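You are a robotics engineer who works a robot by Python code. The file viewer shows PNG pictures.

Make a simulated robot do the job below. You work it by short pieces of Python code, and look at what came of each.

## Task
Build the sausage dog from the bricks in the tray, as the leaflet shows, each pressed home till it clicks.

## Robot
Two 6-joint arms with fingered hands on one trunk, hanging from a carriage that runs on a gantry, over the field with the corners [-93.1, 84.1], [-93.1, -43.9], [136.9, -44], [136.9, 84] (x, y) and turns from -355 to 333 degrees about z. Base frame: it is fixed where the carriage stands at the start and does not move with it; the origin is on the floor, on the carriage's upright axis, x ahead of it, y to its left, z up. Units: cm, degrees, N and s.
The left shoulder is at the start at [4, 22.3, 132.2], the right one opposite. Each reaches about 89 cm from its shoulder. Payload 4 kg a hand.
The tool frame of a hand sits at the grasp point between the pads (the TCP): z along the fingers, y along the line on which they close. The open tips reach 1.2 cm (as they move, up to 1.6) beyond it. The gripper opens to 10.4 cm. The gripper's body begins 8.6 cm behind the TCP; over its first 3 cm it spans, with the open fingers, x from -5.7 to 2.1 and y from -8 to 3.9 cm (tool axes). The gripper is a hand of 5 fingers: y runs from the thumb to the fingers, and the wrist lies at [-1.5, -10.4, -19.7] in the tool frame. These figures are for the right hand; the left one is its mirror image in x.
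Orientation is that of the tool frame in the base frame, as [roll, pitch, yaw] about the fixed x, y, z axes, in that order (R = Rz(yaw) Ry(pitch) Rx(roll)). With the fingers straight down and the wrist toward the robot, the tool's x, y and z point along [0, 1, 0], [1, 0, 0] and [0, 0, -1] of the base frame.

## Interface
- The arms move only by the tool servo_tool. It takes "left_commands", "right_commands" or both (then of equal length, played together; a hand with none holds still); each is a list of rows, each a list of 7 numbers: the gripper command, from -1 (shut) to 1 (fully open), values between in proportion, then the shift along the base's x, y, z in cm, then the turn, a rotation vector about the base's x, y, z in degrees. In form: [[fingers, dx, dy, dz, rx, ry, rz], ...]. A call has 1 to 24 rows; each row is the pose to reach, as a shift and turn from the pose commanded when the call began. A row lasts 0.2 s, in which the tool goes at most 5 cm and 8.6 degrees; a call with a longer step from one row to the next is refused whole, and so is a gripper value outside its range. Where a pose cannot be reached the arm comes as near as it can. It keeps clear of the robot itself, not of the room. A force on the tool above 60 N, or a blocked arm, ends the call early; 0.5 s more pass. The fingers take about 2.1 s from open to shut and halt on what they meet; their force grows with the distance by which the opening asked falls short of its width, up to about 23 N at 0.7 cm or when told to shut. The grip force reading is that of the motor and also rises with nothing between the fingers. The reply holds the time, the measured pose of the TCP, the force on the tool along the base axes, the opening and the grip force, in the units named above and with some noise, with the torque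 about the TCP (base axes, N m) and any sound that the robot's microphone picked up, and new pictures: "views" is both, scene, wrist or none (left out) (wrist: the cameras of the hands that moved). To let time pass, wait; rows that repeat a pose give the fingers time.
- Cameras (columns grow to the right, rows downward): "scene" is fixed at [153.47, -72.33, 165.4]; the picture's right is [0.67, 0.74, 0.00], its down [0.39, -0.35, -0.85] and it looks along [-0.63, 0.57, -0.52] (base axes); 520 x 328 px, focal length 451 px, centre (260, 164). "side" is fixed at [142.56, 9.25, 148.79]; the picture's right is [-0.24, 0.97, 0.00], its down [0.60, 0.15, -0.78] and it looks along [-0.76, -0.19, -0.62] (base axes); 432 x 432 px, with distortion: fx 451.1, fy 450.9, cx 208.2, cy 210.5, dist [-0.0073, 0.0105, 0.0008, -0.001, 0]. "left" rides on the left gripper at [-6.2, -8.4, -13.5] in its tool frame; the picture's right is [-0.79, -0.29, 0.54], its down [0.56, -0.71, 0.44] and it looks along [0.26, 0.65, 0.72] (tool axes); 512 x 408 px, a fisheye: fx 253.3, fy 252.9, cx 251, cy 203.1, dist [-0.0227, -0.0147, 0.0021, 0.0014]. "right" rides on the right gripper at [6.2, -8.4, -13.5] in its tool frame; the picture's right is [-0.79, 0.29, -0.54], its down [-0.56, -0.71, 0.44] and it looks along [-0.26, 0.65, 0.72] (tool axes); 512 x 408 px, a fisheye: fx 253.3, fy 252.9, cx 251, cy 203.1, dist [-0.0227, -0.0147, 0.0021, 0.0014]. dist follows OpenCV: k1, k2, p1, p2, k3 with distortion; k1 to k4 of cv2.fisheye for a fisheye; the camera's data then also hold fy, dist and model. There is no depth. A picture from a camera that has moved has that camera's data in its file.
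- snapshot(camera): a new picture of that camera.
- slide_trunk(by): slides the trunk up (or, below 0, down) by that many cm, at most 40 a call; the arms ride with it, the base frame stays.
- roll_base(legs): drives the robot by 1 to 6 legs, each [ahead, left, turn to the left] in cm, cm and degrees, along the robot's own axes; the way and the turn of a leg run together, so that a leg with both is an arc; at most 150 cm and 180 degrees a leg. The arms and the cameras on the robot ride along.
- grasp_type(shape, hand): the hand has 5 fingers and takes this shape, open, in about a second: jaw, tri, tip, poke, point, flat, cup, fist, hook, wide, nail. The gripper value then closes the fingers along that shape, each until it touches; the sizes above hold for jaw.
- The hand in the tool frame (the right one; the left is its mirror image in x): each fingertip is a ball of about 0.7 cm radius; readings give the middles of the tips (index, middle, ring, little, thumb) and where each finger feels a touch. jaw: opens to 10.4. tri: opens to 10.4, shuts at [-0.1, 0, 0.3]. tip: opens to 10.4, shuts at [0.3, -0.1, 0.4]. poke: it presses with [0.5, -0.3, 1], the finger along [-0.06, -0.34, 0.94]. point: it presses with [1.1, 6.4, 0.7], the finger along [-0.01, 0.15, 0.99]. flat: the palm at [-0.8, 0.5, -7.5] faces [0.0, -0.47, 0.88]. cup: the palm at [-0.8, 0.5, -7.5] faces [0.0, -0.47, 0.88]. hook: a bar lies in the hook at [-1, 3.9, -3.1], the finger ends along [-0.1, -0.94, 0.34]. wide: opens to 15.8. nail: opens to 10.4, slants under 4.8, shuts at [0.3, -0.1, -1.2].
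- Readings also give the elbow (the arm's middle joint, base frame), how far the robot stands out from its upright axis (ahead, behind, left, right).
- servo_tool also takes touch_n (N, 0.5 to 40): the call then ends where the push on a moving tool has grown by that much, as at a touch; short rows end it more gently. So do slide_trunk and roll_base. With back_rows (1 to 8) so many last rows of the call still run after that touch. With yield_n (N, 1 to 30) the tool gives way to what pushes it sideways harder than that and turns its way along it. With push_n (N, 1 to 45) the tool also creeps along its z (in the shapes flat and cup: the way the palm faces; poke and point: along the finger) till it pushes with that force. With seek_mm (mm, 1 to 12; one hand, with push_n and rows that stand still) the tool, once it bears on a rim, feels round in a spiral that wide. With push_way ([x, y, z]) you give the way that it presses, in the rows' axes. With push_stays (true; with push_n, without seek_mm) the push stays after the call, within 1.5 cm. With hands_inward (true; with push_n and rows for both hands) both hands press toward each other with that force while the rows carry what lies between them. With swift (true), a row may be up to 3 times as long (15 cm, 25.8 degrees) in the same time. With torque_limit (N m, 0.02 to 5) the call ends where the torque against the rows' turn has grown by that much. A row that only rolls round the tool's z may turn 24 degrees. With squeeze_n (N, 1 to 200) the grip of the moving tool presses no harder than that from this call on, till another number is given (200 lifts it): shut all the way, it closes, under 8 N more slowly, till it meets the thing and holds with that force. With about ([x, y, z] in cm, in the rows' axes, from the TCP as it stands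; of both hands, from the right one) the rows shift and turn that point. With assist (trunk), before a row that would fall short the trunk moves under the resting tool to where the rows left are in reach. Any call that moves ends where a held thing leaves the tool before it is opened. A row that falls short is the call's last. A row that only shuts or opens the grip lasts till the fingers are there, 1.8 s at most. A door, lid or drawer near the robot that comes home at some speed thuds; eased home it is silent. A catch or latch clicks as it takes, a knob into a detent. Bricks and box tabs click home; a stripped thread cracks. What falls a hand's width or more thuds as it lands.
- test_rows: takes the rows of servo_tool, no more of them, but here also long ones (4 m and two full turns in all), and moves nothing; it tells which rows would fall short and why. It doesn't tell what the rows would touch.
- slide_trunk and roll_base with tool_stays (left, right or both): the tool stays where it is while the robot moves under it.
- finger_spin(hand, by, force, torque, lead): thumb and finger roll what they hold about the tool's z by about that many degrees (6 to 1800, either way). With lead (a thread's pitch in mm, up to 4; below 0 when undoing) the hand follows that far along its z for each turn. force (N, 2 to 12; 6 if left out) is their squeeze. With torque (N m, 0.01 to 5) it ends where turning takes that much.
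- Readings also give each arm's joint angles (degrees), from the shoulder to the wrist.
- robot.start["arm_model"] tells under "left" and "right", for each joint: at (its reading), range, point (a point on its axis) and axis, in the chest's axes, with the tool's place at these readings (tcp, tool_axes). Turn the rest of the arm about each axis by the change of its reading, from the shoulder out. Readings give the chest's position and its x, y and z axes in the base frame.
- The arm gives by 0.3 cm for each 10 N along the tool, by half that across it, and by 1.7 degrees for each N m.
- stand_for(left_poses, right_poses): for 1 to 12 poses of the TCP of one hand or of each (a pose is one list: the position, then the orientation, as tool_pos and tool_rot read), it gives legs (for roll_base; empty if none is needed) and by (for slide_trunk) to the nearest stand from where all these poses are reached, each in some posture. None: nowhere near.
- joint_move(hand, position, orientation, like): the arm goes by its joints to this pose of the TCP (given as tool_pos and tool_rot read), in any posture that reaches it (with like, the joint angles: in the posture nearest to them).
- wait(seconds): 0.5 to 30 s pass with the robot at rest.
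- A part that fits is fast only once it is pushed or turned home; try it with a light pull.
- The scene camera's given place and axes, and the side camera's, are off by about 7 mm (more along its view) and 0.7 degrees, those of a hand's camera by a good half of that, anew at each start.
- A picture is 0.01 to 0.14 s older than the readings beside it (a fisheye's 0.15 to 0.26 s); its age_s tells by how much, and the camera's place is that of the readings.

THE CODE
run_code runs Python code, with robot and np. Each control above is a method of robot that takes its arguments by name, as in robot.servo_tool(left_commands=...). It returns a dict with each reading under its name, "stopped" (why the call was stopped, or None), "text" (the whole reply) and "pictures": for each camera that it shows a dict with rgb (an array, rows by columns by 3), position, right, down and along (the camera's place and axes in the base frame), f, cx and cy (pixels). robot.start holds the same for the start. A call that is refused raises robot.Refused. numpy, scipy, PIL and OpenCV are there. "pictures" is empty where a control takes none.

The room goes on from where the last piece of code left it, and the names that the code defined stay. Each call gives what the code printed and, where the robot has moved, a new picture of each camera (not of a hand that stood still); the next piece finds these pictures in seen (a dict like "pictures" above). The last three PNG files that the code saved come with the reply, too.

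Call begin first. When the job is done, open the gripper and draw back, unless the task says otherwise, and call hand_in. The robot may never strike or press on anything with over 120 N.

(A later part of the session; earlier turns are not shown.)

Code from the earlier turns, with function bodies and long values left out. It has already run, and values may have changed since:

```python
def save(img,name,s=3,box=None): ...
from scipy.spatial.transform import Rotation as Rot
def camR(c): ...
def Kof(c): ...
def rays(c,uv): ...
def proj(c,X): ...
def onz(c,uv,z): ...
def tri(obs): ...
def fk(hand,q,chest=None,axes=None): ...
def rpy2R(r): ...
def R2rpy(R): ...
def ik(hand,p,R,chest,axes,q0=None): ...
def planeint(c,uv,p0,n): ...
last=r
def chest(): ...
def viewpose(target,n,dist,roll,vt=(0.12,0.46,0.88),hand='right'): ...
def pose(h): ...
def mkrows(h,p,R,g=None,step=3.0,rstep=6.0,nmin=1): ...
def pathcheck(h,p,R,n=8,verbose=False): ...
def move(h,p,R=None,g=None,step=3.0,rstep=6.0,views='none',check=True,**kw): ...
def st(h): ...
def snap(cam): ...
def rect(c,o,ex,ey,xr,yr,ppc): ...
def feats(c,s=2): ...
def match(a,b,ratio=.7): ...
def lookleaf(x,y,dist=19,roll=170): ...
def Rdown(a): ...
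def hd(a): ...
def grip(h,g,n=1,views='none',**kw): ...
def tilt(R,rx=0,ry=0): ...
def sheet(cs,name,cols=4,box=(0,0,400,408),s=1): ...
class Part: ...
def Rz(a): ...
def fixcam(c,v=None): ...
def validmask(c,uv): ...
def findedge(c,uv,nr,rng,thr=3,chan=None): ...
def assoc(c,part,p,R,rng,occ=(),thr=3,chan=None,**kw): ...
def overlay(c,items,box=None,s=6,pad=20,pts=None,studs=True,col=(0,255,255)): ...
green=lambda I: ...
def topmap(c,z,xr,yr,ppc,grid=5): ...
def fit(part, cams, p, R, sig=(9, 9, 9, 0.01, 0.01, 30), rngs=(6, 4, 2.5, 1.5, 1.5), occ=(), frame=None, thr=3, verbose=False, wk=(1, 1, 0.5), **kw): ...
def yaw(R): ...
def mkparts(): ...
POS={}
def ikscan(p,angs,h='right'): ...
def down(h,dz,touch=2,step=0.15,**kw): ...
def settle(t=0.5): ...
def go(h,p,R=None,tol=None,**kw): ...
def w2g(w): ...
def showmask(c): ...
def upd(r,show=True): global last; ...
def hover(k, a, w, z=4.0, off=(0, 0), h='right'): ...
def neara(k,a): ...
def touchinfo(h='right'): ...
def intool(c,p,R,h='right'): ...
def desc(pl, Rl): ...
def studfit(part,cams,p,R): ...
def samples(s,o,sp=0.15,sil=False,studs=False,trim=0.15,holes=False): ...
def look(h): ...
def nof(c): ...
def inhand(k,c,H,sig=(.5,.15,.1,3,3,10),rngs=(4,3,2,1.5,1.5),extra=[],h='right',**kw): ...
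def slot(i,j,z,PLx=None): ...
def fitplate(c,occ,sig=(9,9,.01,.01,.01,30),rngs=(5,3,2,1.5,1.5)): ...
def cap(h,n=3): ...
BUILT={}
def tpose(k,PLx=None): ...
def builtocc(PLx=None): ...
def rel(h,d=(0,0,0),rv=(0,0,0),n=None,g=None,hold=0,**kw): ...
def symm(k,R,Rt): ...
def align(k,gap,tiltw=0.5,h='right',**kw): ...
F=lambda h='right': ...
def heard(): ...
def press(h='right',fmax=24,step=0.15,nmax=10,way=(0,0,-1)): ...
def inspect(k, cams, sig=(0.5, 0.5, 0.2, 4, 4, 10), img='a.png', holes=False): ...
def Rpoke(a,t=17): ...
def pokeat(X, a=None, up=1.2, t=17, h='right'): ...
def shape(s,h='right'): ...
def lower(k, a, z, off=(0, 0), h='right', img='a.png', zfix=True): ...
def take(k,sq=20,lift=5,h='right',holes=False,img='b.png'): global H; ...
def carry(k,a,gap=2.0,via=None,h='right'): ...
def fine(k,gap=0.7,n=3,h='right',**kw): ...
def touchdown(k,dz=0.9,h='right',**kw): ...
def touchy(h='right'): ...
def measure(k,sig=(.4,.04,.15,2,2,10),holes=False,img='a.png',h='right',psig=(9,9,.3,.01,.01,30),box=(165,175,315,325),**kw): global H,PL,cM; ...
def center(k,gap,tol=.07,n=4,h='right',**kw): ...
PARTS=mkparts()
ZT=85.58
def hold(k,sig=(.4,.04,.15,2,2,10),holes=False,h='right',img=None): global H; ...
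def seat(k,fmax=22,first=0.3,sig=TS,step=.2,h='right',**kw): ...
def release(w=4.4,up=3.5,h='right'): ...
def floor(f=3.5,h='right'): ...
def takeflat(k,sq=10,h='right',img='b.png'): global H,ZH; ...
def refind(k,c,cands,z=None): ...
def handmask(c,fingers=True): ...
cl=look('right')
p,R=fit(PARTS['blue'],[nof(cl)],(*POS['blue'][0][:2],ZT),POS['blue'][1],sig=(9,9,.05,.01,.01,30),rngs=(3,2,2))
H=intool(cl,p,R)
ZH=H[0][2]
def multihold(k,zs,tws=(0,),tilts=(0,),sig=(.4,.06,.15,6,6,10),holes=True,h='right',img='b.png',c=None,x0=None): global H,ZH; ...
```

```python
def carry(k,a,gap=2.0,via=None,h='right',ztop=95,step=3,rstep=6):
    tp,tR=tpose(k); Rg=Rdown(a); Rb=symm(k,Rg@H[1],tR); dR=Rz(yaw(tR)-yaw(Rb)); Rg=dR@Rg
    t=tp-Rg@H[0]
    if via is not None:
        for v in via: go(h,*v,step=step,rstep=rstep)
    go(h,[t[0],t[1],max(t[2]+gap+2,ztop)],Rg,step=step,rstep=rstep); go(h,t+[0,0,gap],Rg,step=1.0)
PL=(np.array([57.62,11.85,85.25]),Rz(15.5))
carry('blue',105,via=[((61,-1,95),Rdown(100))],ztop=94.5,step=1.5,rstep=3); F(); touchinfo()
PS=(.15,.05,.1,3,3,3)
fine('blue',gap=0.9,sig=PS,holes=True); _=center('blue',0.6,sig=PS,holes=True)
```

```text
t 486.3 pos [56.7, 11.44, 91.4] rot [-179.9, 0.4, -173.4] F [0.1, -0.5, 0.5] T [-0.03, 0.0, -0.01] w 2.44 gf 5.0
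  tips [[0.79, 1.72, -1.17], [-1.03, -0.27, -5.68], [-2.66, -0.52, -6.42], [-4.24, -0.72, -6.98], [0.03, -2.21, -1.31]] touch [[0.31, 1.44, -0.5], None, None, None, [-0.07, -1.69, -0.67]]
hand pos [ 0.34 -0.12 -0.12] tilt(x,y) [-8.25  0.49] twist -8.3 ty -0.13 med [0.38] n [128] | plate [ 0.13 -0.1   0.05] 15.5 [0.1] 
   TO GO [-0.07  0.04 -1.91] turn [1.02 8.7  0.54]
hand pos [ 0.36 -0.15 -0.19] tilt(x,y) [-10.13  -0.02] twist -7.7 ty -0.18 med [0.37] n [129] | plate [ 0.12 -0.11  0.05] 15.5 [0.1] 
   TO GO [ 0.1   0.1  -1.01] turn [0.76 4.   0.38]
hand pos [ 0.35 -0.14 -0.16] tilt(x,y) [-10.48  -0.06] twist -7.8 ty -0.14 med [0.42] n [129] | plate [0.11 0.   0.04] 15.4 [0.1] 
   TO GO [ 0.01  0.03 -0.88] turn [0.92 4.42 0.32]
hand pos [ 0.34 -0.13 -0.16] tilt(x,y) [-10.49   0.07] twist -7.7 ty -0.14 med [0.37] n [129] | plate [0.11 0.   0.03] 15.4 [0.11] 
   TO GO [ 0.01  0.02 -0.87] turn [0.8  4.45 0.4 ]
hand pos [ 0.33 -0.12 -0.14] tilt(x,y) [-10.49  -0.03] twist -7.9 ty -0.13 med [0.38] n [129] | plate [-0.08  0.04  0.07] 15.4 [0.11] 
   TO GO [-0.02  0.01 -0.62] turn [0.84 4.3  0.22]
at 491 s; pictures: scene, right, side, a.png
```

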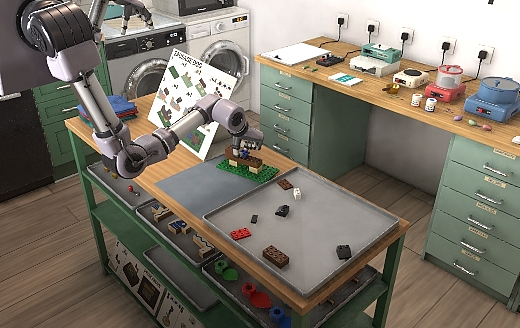

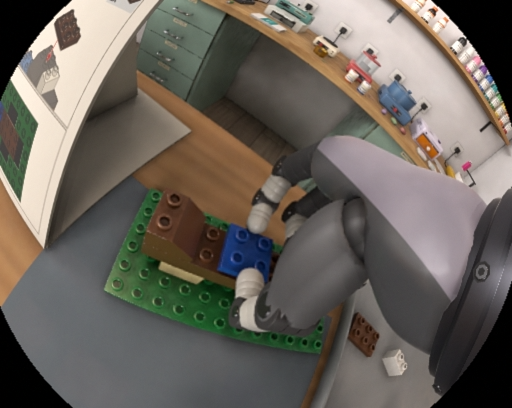

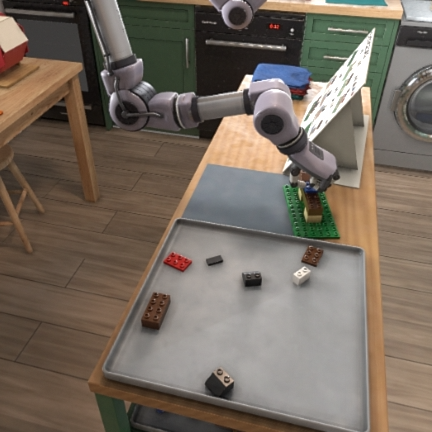

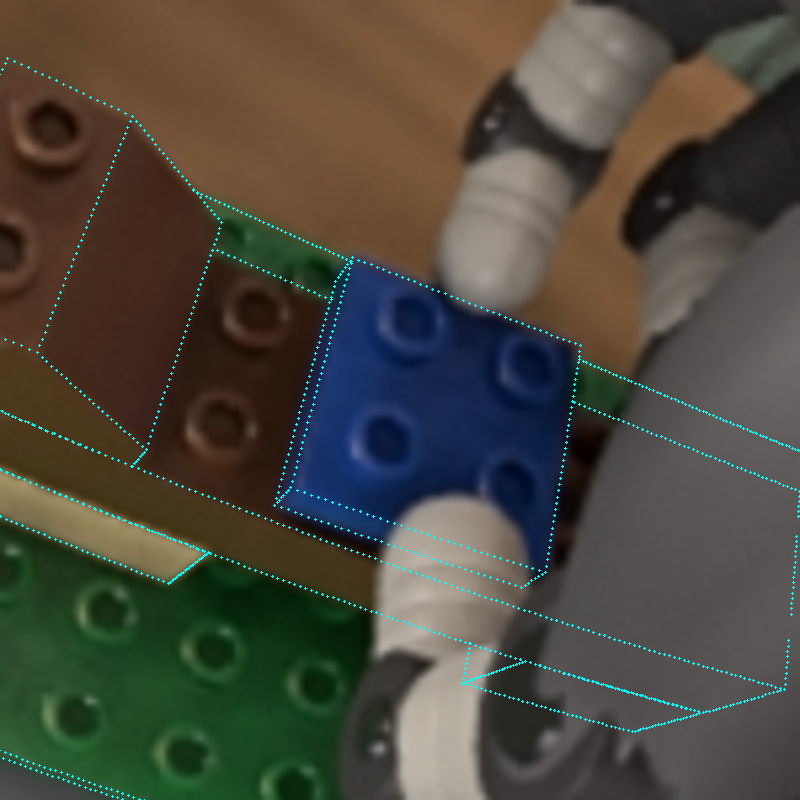

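```python
for i in range(3):
    rel('right',[0,0,-0.17],n=2,hold=2); F(); touchinfo()
    if last['right_mean force'][2]>1.5: break
_=measure('blue',sig=(.15,.05,.2,5,5,3),holes=True)
```

```text
t 492.0 pos [56.52, 11.7, 89.87] rot [-179.8, -6.1, -172.5] F [0.5, -0.1, -0.1] T [-0.02, -0.01, 0.0] w 2.44 gf 5.3
  tips [[0.79, 1.72, -1.17], [-1.03, -0.27, -5.68], [-2.66, -0.52, -6.42], [-4.24, -0.72, -6.98], [0.03, -2.21, -1.31]] touch [[0.37, 1.36, -0.54], None, None, None, [0.06, -1.69, -0.5]]
   t 492.9 pos [56.44, 11.62, 89.76] rot [-179.7, -6.1, -172.5] F [-0.2, 0.1, 0.5] T [0.01, -0.01, 0.0] w 2.44 gf 5.5
  tips [[0.79, 1.72, -1.17], [-1.03, -0.27, -5.68], [-2.66, -0.52, -6.42], [-4.24, -0.72, -6.98], [0.03, -2.21, -1.31]] touch [[0.27, 1.37, -0.49], None, None, None, [0.04, -1.73, -0.59]]
   t 493.8 pos [56.48, 11.61, 89.79] rot [-179.7, -6.1, -172.6] F [0.5, -1.1, 3.2] T [0.01, 0.03, -0.01] w 2.49 gf 4.5
  tips [[0.79, 1.72, -1.17], [-1.03, -0.27, -5.68], [-2.66, -0.52, -6.42], [-4.24, -0.72, -6.98], [0.03, -2.21, -1.31]] touch [[0.41, 1.31, -0.5], None, None, None, [-0.16, -1.67, -0.56]]
hand pos [ 0.36 -0.15 -0.22] tilt(x,y) [-9.17 -1.59] twist -7.5 ty -0.18 med [0.28] n [129] | plate [ 0.03 -0.    0.13] 15.6 [0.12] 
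   TO GO [-0.07  0.   -0.27] turn [2.27 2.85 0.8 ]
at 494 s; pictures: scene, right, side, a.png
```

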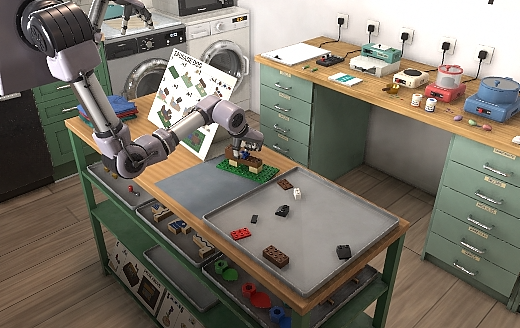

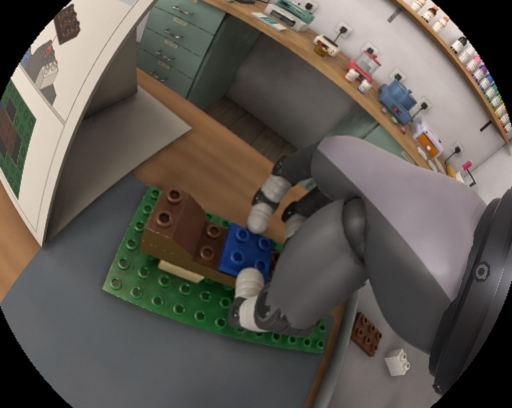

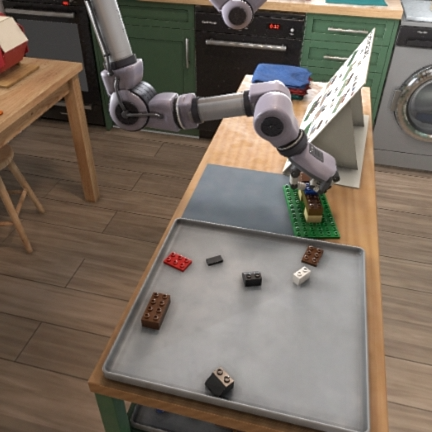

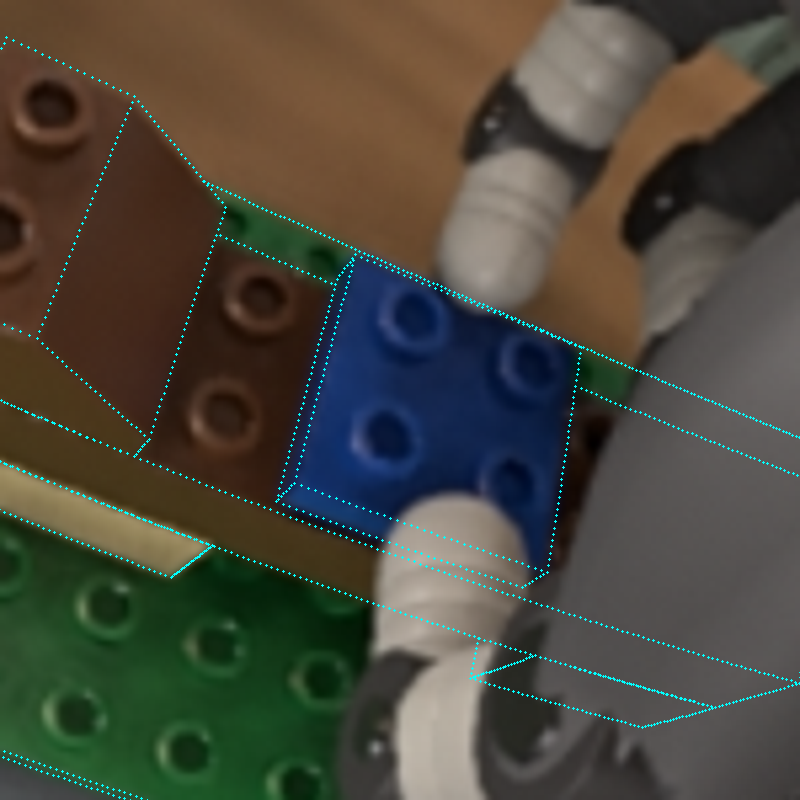

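```python
grip('right',-1,2,squeeze_n=9); F(); touchinfo()
for i in range(7):
    rel('right',[0,0,-0.18],n=2,hold=2); ck=heard(); F(); print('      ',last.get('right_touch'))
    if ck or last.get('stopped') or last['right_mean force'][2]>15: break
_=measure('blue',sig=(.15,.05,.3,5,5,3),holes=True)
```

```text
t 495.1 pos [56.48, 11.62, 89.77] rot [-179.7, -6.1, -172.6] F [-0.5, -0.5, 2.1] T [-0.01, 0.02, -0.03] w 2.51 gf 8.9
  tips [[0.79, 1.83, -1.16], [-0.98, -0.29, -5.88], [-2.71, -0.28, -6.49], [-4.3, -0.72, -7.03], [0.03, -2.21, -1.31]] touch [[0.28, 1.4, -0.59], None, None, None, [-0.19, -1.7, -0.65]]
   t 496.0 pos [56.48, 11.63, 89.77] rot [-179.7, -6.1, -172.6] F [-0.1, -1.2, 3.6] T [-0.02, 0.02, -0.01] w 2.51 gf 8.7
       [[0.31, 1.33, -0.51], None, None, None, [-0.22, -1.63, -0.57]]
   t 496.9 pos [56.43, 11.77, 89.59] rot [-179.8, -6.0, -172.6] F [1.6, -1.9, 6.2] T [-0.04, -0.02, -0.02] w 2.53 gf 9.4
       [[0.26, 1.37, -0.61], None, None, None, [-0.07, -1.72, -0.62]]
   t 498.0 pos [56.48, 11.63, 89.57] rot [-179.8, -6.1, -172.6] F [1.3, -2.8, 9.4] T [-0.01, 0.04, -0.01] w 2.59 gf 8.8
       [[0.45, 1.41, -0.58], None, None, None, [-0.13, -1.76, -0.66]]
   t 498.8 pos [56.57, 11.85, 89.31] rot [-179.8, -6.0, -172.6] F [0.4, -3.4, 10.2] T [-0.08, -0.04, -0.01] w 2.65 gf 8.8
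       [[0.33, 1.4, -0.73], None, None, None, [-0.25, -1.65, -0.69]]
  >> 499.7 heard: click
   t 499.7 pos [56.48, 12.0, 89.31] rot [-179.9, -6.1, -172.5] F [-0.9, -3.7, 12.5] T [-0.08, -0.05, 0.02] w 2.64 gf 9.5
       [[0.41, 1.43, -0.65], None, None, None, [-0.22, -1.7, -0.79]]
hand pos [ 0.31 -0.13 -0.26] tilt(x,y) [-10.35   0.02] twist -7.0 ty -0.13 med [0.43] n [124] | plate [ 0.02  0.32 -0.09] 15.8 [0.1] 
   TO GO [-0.12 -0.05  0.15] turn [0.67 4.38 1.45]
at 500 s; pictures: scene, right, side, a.png
```

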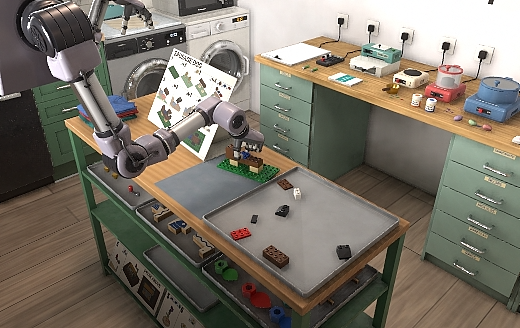

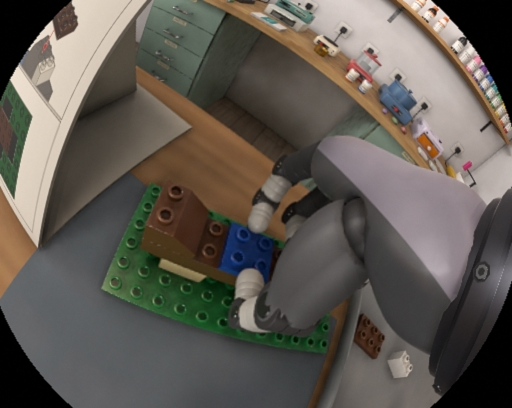

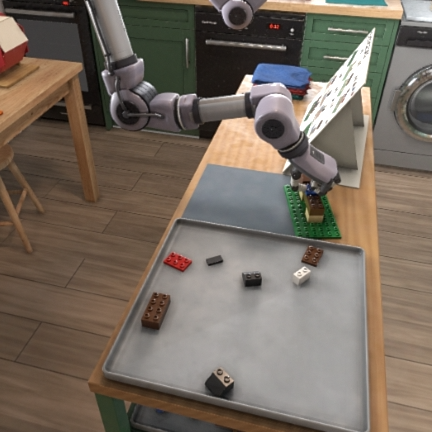

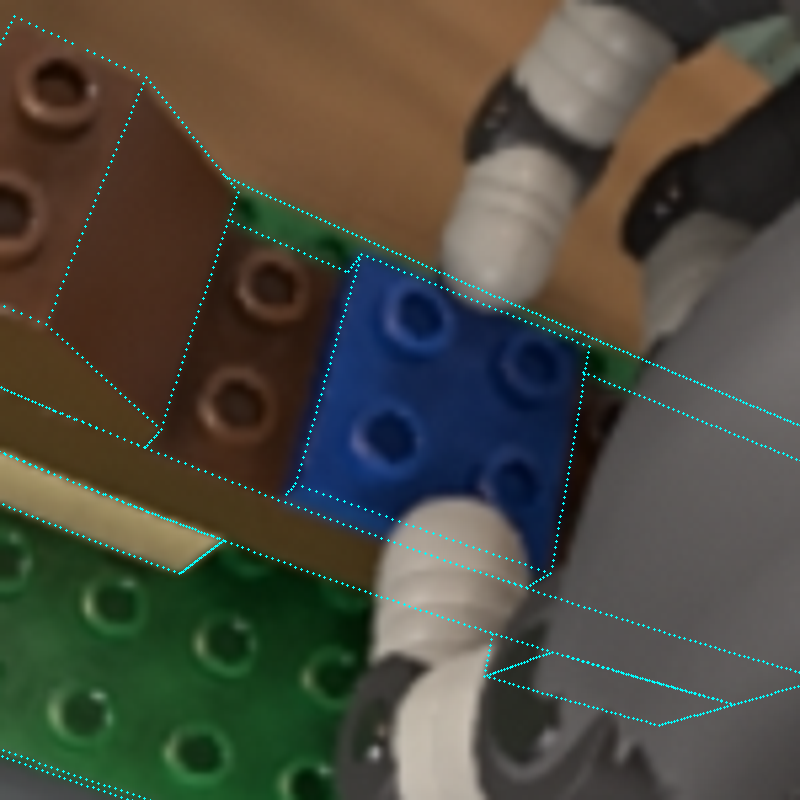

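```python
release(w=4.2,up=4.5); BUILT['blue']=1
PL=(np.array([57.64,11.95,85.25]),Rz(15.8))
go('right',slot(8,3,9),Rdown(105)); ca=look('right'); _=inspect('blue',[ca],img='b.png',holes=True)
p,R=POS['red']; print(ikscan(p+[0,0,-.5],[140,163]),ikscan(p+[0,0,6],[140,163]))
go('right',(76,-2,96),Rdown(140))
go('right',(82,-7,92),Rdown(160))
c=look('right'); refind('red',c,[(82,-12.2,73)])
save(topmap(dict(c,hand='side'),85.6,(70,98),(-20,0),40,grid=2),'a.png',1)
```

```text
t 501.7 pos [56.39, 11.68, 89.32] rot [-179.6, -6.1, -172.6] F [-0.5, 0.3, -0.9] T [-0.02, 0.02, 0.01] w 2.51 gf 9.3
   t 503.2 pos [56.34, 11.81, 89.47] rot [-179.7, -6.1, -172.5] F [-0.6, -0.3, -0.1] T [0.04, 0.01, -0.02] w 4.06 gf 0.2
plate [57.56 11.87 85.2 ] 16.46 [0.11] [162] moved [-0.08 -0.08 -0.05] sd [0.03 0.02 0.04 0.01 0.01 0.12]
blue off seat [ 0.01 -0.05  0.08] turn [-0.1  -0.81 -0.04] [0.23] [150] [0.02 0.05 0.1  1.54 1.86 0.68]
 140:30 163:42  140:- 163:25
red [ 81.74 -12.04  85.58] 73.40179176664623 ([0.24], [143])
at 512 s; pictures: scene, right, side, b.png, a.png
```

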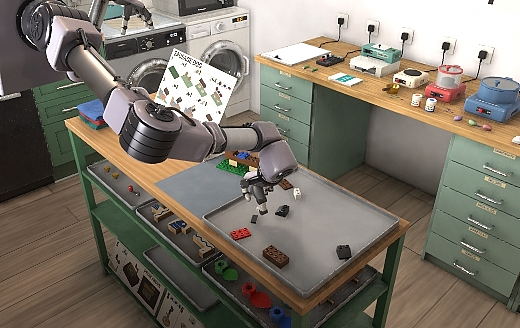

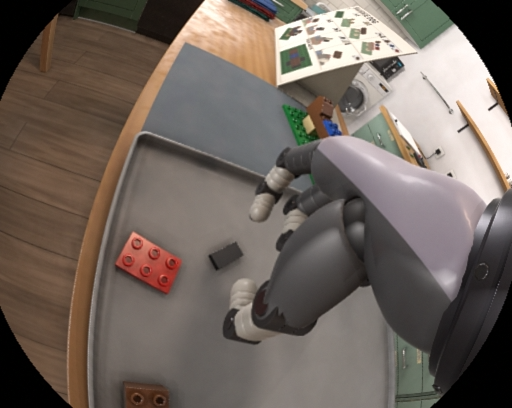

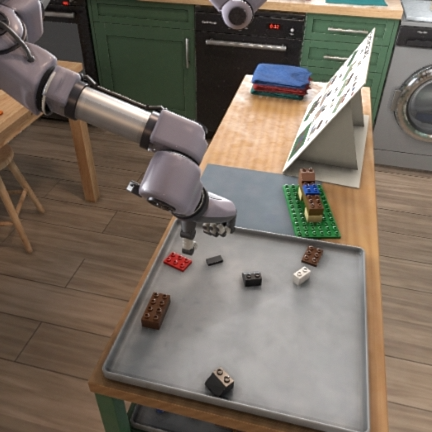

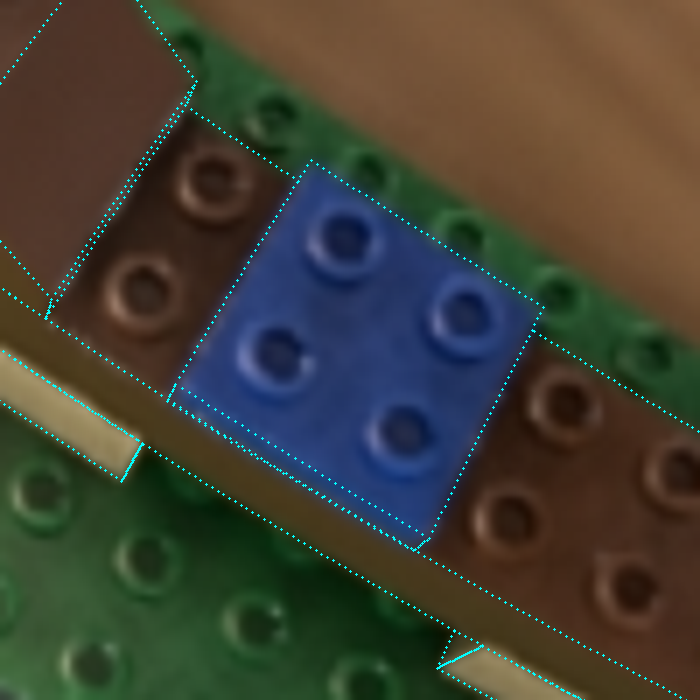

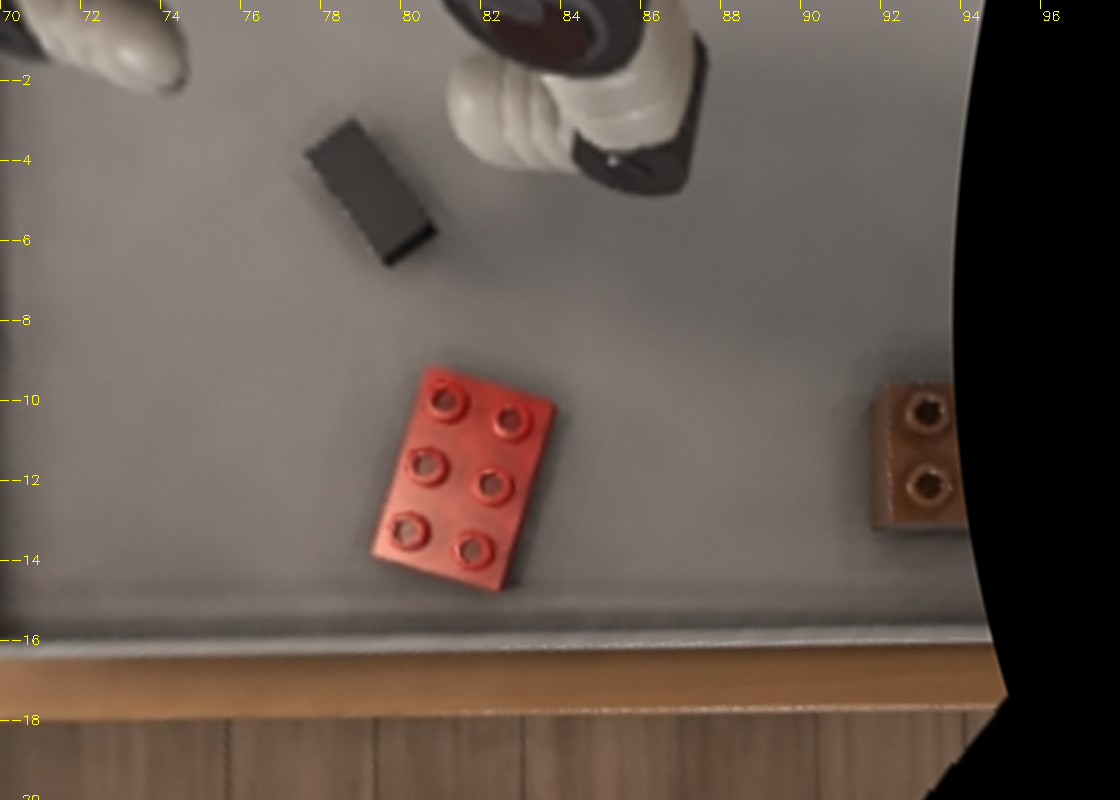

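```python
PL=(np.array([57.58,11.88,85.25]),Rz(16.4))
ok,c=hover('red',163,4.2,z=3.0,off=(-1.3,0.1))
if ok:
    H=lower('red',163,0.0,off=(-1.3,0.1),img=None); touchinfo()
    floor(f=0.8)
    grip('right',-1,3,squeeze_n=3); settle(); F(); touchinfo()
    rel('right',(1.8,2.4,0),n=10,hold=1); F(); touchinfo()
    grip('right',w2g(4.2),2); rel('right',(0,0,2.0),n=4)
    c=look('right'); refind('red',c,[(83.5,-9.6,a) for a in(66,73,81)])
    save(overlay(c,[(PARTS['red'],*POS['red'])],s=700,pad=45),'a.png',1)
```

```text
red [ 81.65 -11.95  85.58] 73.4 [0.37] [156] moved [-0.08  0.09 -0.  ] -0.0
  red [ 81.65 -11.96  85.58] 73.3 [0.37] [155]
  red [ 81.79 -12.13  85.58] 73.3 [0.19] [150]
   t 521.9 pos [82.12, -10.89, 85.72] rot [-179.9, 0.0, -106.7] F [-0.2, 0.4, 0.2] T [0.02, 0.01, 0.01] w 4.04 gf 0.1
before closing pos [ 1.23 -0.1   0.15] tilt(x,y) [0.17 0.09] twist 0.1 [0.16] [142]
  tips [[0.82, 2.74, -1.23], [-0.93, -0.35, -4.83], [-2.61, -0.65, -5.43], [-4.18, -1.0, -6.19], [0.12, -2.91, -1.34]] touch None
   t 527.3 pos [82.19, -11.04, 84.94] rot [-179.9, 0.0, -106.7] F [0.2, 0.6, 2.8] T [0.0, 0.04, 0.02] w 4.15 gf 0.0
  tips [[0.82, 2.74, -1.23], [-0.93, -0.35, -4.83], [-2.61, -0.65, -5.43], [-4.18, -1.0, -6.19], [0.12, -2.91, -1.34]] touch [[1.17, 2.25, -0.45], None, None, None, [0.63, -2.38, -0.5]]
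   t 528.9 pos [82.17, -11.05, 84.92] rot [-179.9, 0.0, -106.7] F [-1.2, -0.6, 2.9] T [-0.02, -0.01, -0.01] w 2.88 gf 2.5
  tips [[0.73, 2.0, -1.25], [-1.03, -0.38, -5.26], [-2.57, -0.62, -5.88], [-4.2, -0.94, -6.61], [0.16, -2.27, -1.2]] touch [[0.77, 1.49, -1.02], None, None, None, [0.08, -1.77, -1.09]]
   t 531.3 pos [83.98, -8.55, 85.01] rot [-179.9, 0.0, -106.7] F [-0.2, -0.5, 0.7] T [0.01, -0.02, -0.02] w 2.83 gf 2.7
  tips [[0.79, 1.84, -1.17], [-1.03, -0.38, -5.26], [-2.59, -0.6, -6.12], [-4.2, -0.94, -6.61], [0.03, -2.25, -1.31]] touch [[0.69, 1.4, -1.16], None, None, None, [0.05, -1.74, -1.09]]
red [83.51 -9.67 85.58] 77.48406359100849 ([0.15], [148])
at 535 s; pictures: scene, right, side, a.png
```

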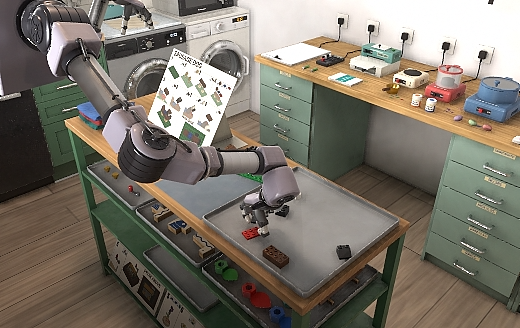

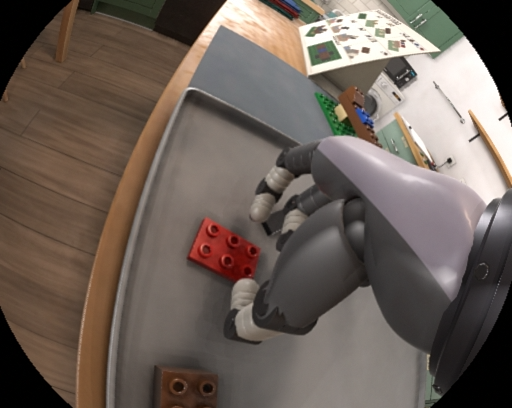

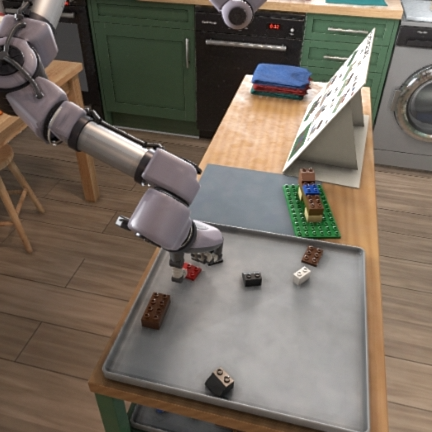

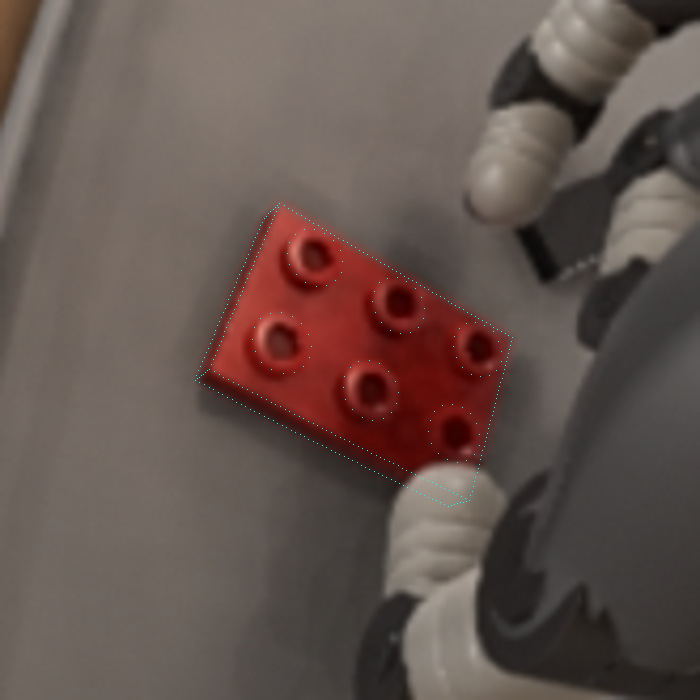

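```python
DTW=0
def neara(k,a):
    y=yaw(POS[k][1]); return y+90*round((a-y)/90)+DTW
def nailtake(k,h='right',sq=5):
    global H,ZH
    cl=look(h); p,R=fit(PARTS[k],[nof(cl)],(*POS[k][0][:2],ZT),POS[k][1],sig=(9,9,.05,.01,.01,30),rngs=(3,2,2)); H=intool(cl,p,R); print(desc(*H),fit.med)
    grip(h,-1,3,squeeze_n=sq,push_n=3); settle(1); F(); touchinfo()
    for i in range(3):
        rel(h,(0,0,0.4),n=1,hold=1); F(); print('      ',last.get('right_touch'))
        if last.get('stopped'): return False
    return True
DTW=-5
ok,c=hover('red',162.5,4.2,z=2.5,off=(0.55,0.12))
if ok:
    H=lower('red',162.5,-0.1,off=(0.55,0.12),img=None); touchinfo()
    floor(f=2.0)
    if nailtake('red'):
        rel('right',(0,0,2.5),n=7); F(); touchinfo()
        multihold('red',[-0.2,0.1],[-8,0],[-10,0,10])
```

```text
red [83.52 -9.57 85.58] 77.7 [0.18] [112] moved [0.  0.1 0. ] 0.2
  red [83.52 -9.58 85.58] 77.7 [0.2] [112]
  red [83.47 -9.49 85.58] 77.7 [0.2] [102]
   t 544.8 pos [83.26, -10.19, 85.38] rot [179.8, -0.1, -107.1] F [-0.7, 0.4, -0.4] T [-0.01, 0.01, 0.03] w 4.12 gf 0.0
before closing pos [-0.64 -0.11 -0.07] tilt(x,y) [-0.23 -0.18] twist -4.9 [0.31] [91]
  tips [[0.8, 2.61, -1.2], [-1.02, -0.4, -4.78], [-2.58, -0.71, -5.48], [-4.2, -0.98, -6.19], [-0.01, -2.95, -1.36]] touch None
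   t 548.3 pos [83.28, -10.14, 84.91] rot [179.7, -0.2, -107.0] F [-1.6, -1.2, 4.3] T [-0.02, 0.07, 0.0] w 4.12 gf 0.1
  tips [[0.8, 2.61, -1.2], [-1.02, -0.4, -4.78], [-2.58, -0.71, -5.48], [-4.2, -0.98, -6.19], [-0.01, -2.95, -1.36]] touch [[1.21, 2.34, -0.54], None, None, None, [0.44, -2.47, -0.49]]
pos [-0.57 -0.21 -0.41] tilt(x,y) [-0.21 -0.22] twist -4.8 [0.36]
   t 551.0 pos [83.27, -10.05, 84.94] rot [179.8, -0.2, -107.1] F [-0.2, -0.9, 3.4] T [-0.01, 0.02, -0.03] w 2.71 gf 5.0
  tips [[0.76, 1.89, -1.18], [-1.06, -0.4, -5.73], [-2.69, -0.58, -6.43], [-4.12, -0.97, -6.87], [0.06, -2.34, -1.24]] touch [[0.83, 1.42, -1.0], None, None, None, [-0.06, -1.65, -0.95]]
   t 551.6 pos [83.28, -10.1, 85.3] rot [179.8, -0.1, -107.1] F [-0.2, 0.6, 0.5] T [-0.03, 0.0, 0.03] w 2.59 gf 5.4
       [[0.53, 1.34, -0.7], None, None, None, [-0.35, -1.69, -0.65]]
   t 552.1 pos [83.25, -10.07, 85.72] rot [179.8, -0.2, -107.1] F [-1.2, 0.7, -0.2] T [-0.01, 0.02, -0.01] w 2.62 gf 4.9
       [[0.28, 1.43, -0.65], None, None, None, [-0.23, -1.79, -0.6]]
   t 552.7 pos [83.35, -10.21, 85.96] rot [179.9, -0.1, -107.1] F [0.6, -0.7, -0.4] T [-0.02, 0.0, 0.02] w 2.62 gf 5.2
       [[0.35, 1.4, -0.68], None, None, None, [-0.34, -1.7, -0.62]]
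   t 554.4 pos [83.39, -10.06, 88.6] rot [179.9, -0.1, -107.0] F [0.5, 0.0, 0.4] T [-0.02, 0.0, -0.03] w 2.62 gf 5.1
  tips [[0.83, 1.8, -1.16], [-1.01, -0.3, -5.75], [-2.71, -0.52, -6.38], [-4.3, -0.87, -6.96], [0.03, -2.26, -1.29]] touch [[0.29, 1.44, -0.61], None, None, None, [-0.27, -1.69, -0.63]]
  76 pos [-0.58 -0.07 -0.37] tilt(x,y) [-6.15  0.94] twist -6.4 ([0.2], [111]) ty -0.13333333333333333
  74 pos [-0.59 -0.03 -0.28] tilt(x,y) [-4.54  1.15] twist -6.7 ([0.23], [114]) ty -0.13333333333333333
  74 pos [-0.57 -0.07 -0.36] tilt(x,y) [-5.27  0.8 ] twist -6.6 ([0.21], [112]) ty -0.13333333333333333
at 555 s; pictures: scene, right, side, b.png
```

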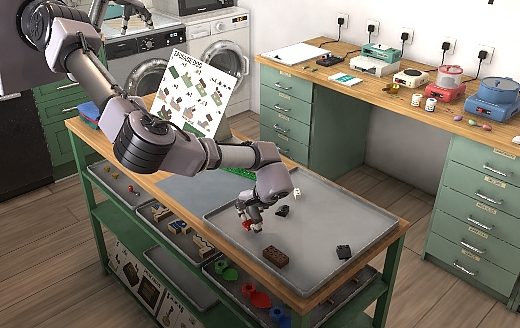

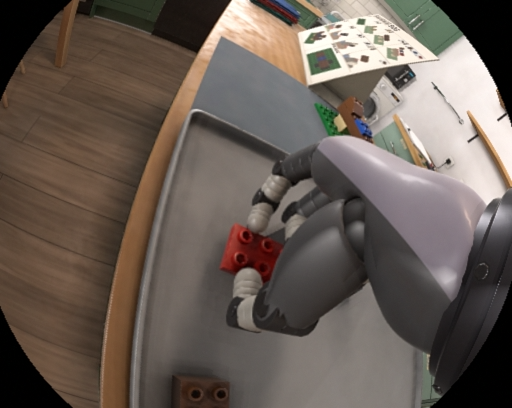

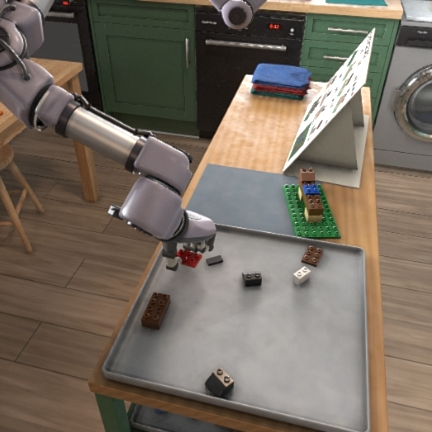

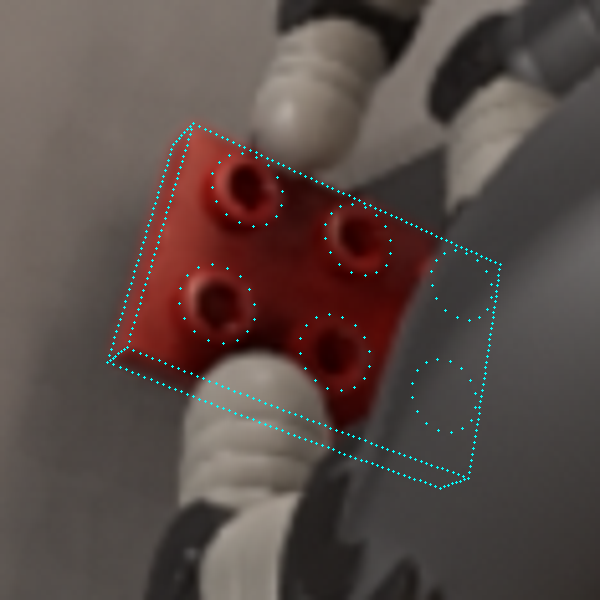

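```python
def level(H,keep=0.3):
    R=H[1]; u=-R[:,2]; ax=np.cross(u,[0,0,1.]); return H[0],Rot.from_rotvec(ax*(1-keep)).as_matrix()@R
go('right',(80,-5,92),Rdown(150),step=1.2,rstep=3)
go('right',(66,0,94.5),Rdown(105),step=1.2,rstep=3); F(); touchinfo()
multihold('red',[-0.3,0.0],[-6],[-5,0,5])
H=level(H); ZH=-0.25
carry('red',106,ztop=94,step=1.5,rstep=3); F(); touchinfo()
PS=(.15,.05,.1,.5,.5,3)
def fine(k,gap=0.7,n=3,h='right',tw=.7,**kw):
    for i in range(n):
        d,rv,ab=measure(k,h=h,**kw)
        if i==0: rel(h,d+[0,0,gap],rv*[tw,tw,1],about=[float(x) for x in ab])
        elif abs(rv[2])>1.2 and i<n-1: rel(h,d+[0,0,gap],rv*[0,0,.8],about=[float(x) for x in ab])
        elif np.linalg.norm(d[:2])>.05: rel(h,(d+[0,0,gap])*.8)
fine('red',gap=0.9,sig=PS,holes=True,tw=.5); _=center('red',0.6,sig=PS,holes=True)
```

```text
t 561.2 pos [66.09, -0.33, 94.29] rot [-179.6, 0.0, -165.1] F [-0.1, 0.2, 0.3] T [0.01, 0.02, -0.02] w 2.46 gf 5.2
  tips [[0.79, 1.7, -1.09], [-1.01, -0.3, -5.75], [-2.71, -0.52, -6.38], [-4.3, -0.87, -6.96], [0.1, -2.2, -1.27]] touch [[0.34, 1.38, -0.52], None, None, None, [-0.26, -1.74, -0.56]]
  65 pos [-0.55 -0.07 -0.28] tilt(x,y) [-2.72 -1.65] twist -7.7 ([0.24], [117]) ty -0.16666666666666666
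  65 pos [-0.54 -0.08 -0.28] tilt(x,y) [-2.31 -1.58] twist -7.8 ([0.24], [117]) ty -0.16666666666666666
  65 pos [-0.51 -0.11 -0.42] tilt(x,y) [-3.28 -0.87] twist -8.0 ([0.25], [116]) ty -0.16666666666666666
   t 566.4 pos [60.84, 13.06, 91.41] rot [179.9, -0.3, -171.8] F [0.1, -0.2, 0.4] T [0.01, -0.01, -0.01] w 2.41 gf 5.1
  tips [[0.79, 1.7, -1.09], [-1.01, -0.3, -5.75], [-2.71, -0.52, -6.38], [-4.3, -0.87, -6.96], [0.1, -2.2, -1.27]] touch [[0.27, 1.4, -0.49], None, None, None, [-0.33, -1.69, -0.62]]
hand pos [-0.46 -0.1  -0.34] tilt(x,y) [-1.08 -0.46] twist -11.6 ty -0.15 med [0.89] n [113] | plate [-0.02  0.14  0.04] 16.4 [0.12] 
   TO GO [ 0.11  0.03 -2.21] turn [ 0.51  0.76 -3.48]
hand pos [-0.44 -0.1  -0.3 ] tilt(x,y) [-1.25 -0.43] twist -11.2 ty -0.14 med [0.57] n [114] | plate [ 0.03 -0.13  0.11] 16.5 [0.14] 
   TO GO [-0.14  0.04 -0.75] turn [0.5  0.84 0.04]
hand pos [-0.42 -0.13 -0.31] tilt(x,y) [-1.37 -0.4 ] twist -10.5 ty -0.16 med [0.54] n [118] | plate [0.01 0.04 0.08] 16.4 [0.13] 
   TO GO [ 0.06  0.   -0.89] turn [0.39 1.03 0.74]
hand pos [-0.41 -0.14 -0.33] tilt(x,y) [-1.48 -0.34] twist -10.1 ty -0.17 med [0.52] n [115] | plate [0.02 0.03 0.08] 16.4 [0.13] 
   TO GO [ 0.06  0.02 -0.92] turn [0.35 1.15 1.1 ]
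hand pos [-0.42 -0.13 -0.32] tilt(x,y) [-1.57 -0.28] twist -10.0 ty -0.16 med [0.52] n [119] | plate [-0.   -0.06 -0.  ] 16.4 [0.13] 
   TO GO [-0.04 -0.05 -0.72] turn [0.33 1.3  1.25]
hand pos [-0.47 -0.12 -0.3 ] tilt(x,y) [-1.79 -0.25] twist -8.9 ty -0.14 med [0.46] n [125] | plate [ 0.   -0.03 -0.08] 16.4 [0.13] 
   TO GO [-0.04 -0.01 -0.55] turn [0.33 1.29 2.26]
at 573 s; pictures: scene, right, side, b.png, a.png
```

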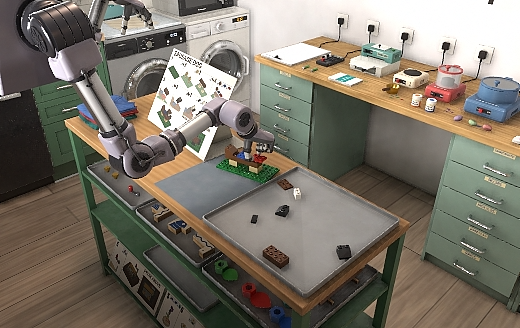

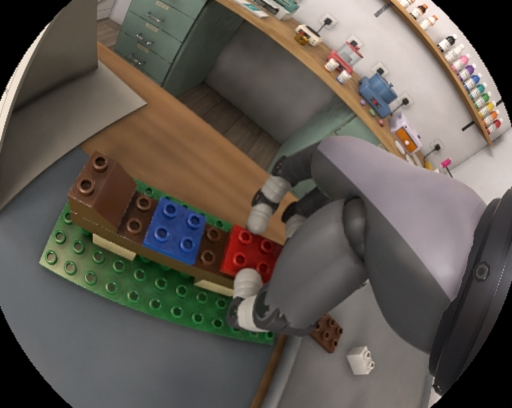

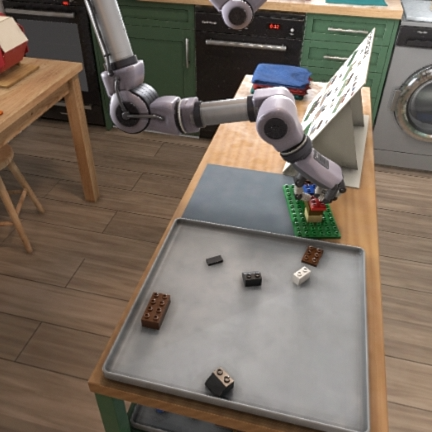

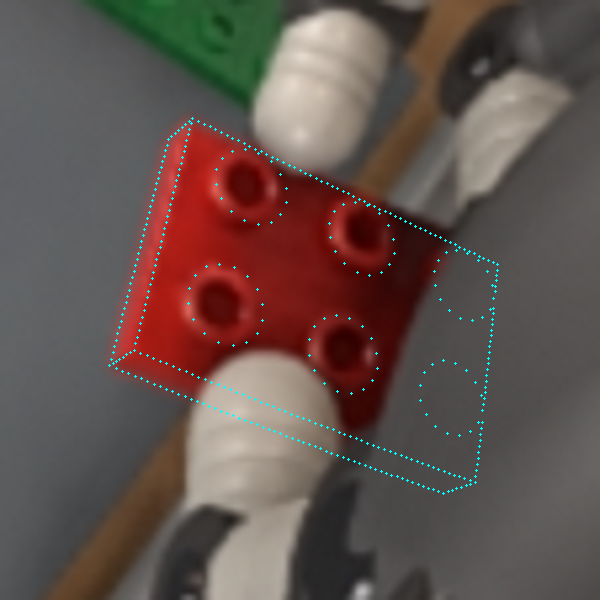

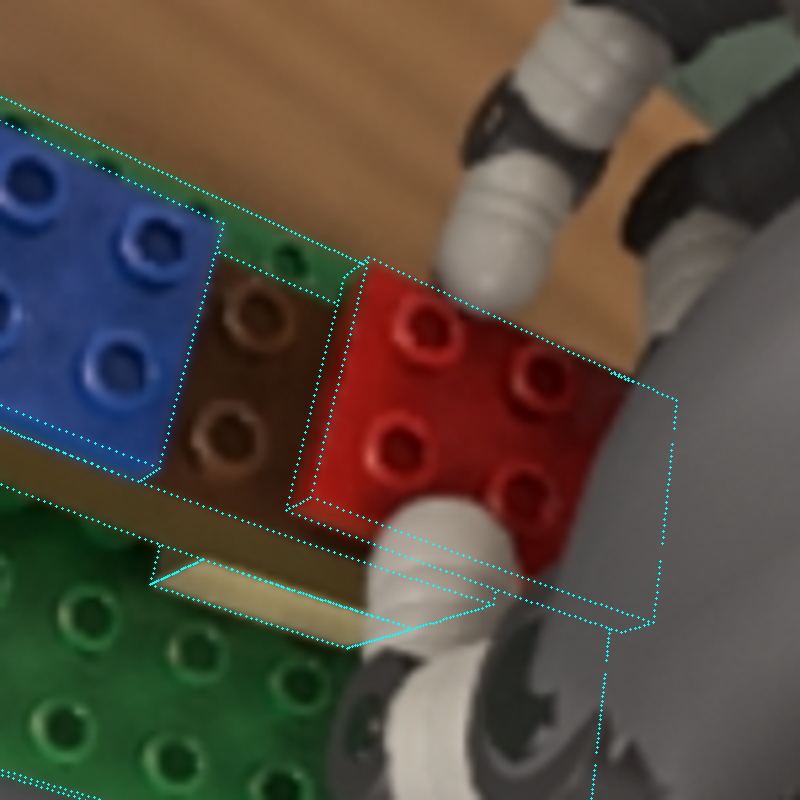

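```python
multihold('red',[-0.4,-0.1],[-8],[-12,-6,0,6],sig=(.4,.06,.2,8,8,10))
save(cM['rgb'],'c.png',10,(205,210,295,295))
```

```text
72 pos [-0.6  -0.1  -0.35] tilt(x,y) [-7.76  0.34] twist -6.7 ([0.27], [117]) ty -0.1466666666666667
  72 pos [-0.6  -0.1  -0.35] tilt(x,y) [-8.04  0.31] twist -6.6 ([0.26], [116]) ty -0.1466666666666667
  70 pos [-0.59 -0.13 -0.4 ] tilt(x,y) [-8.38 -0.1 ] twist -6.6 ([0.29], [114]) ty -0.1466666666666667
at 573 s; pictures: scene, side, b.png, c.png
```

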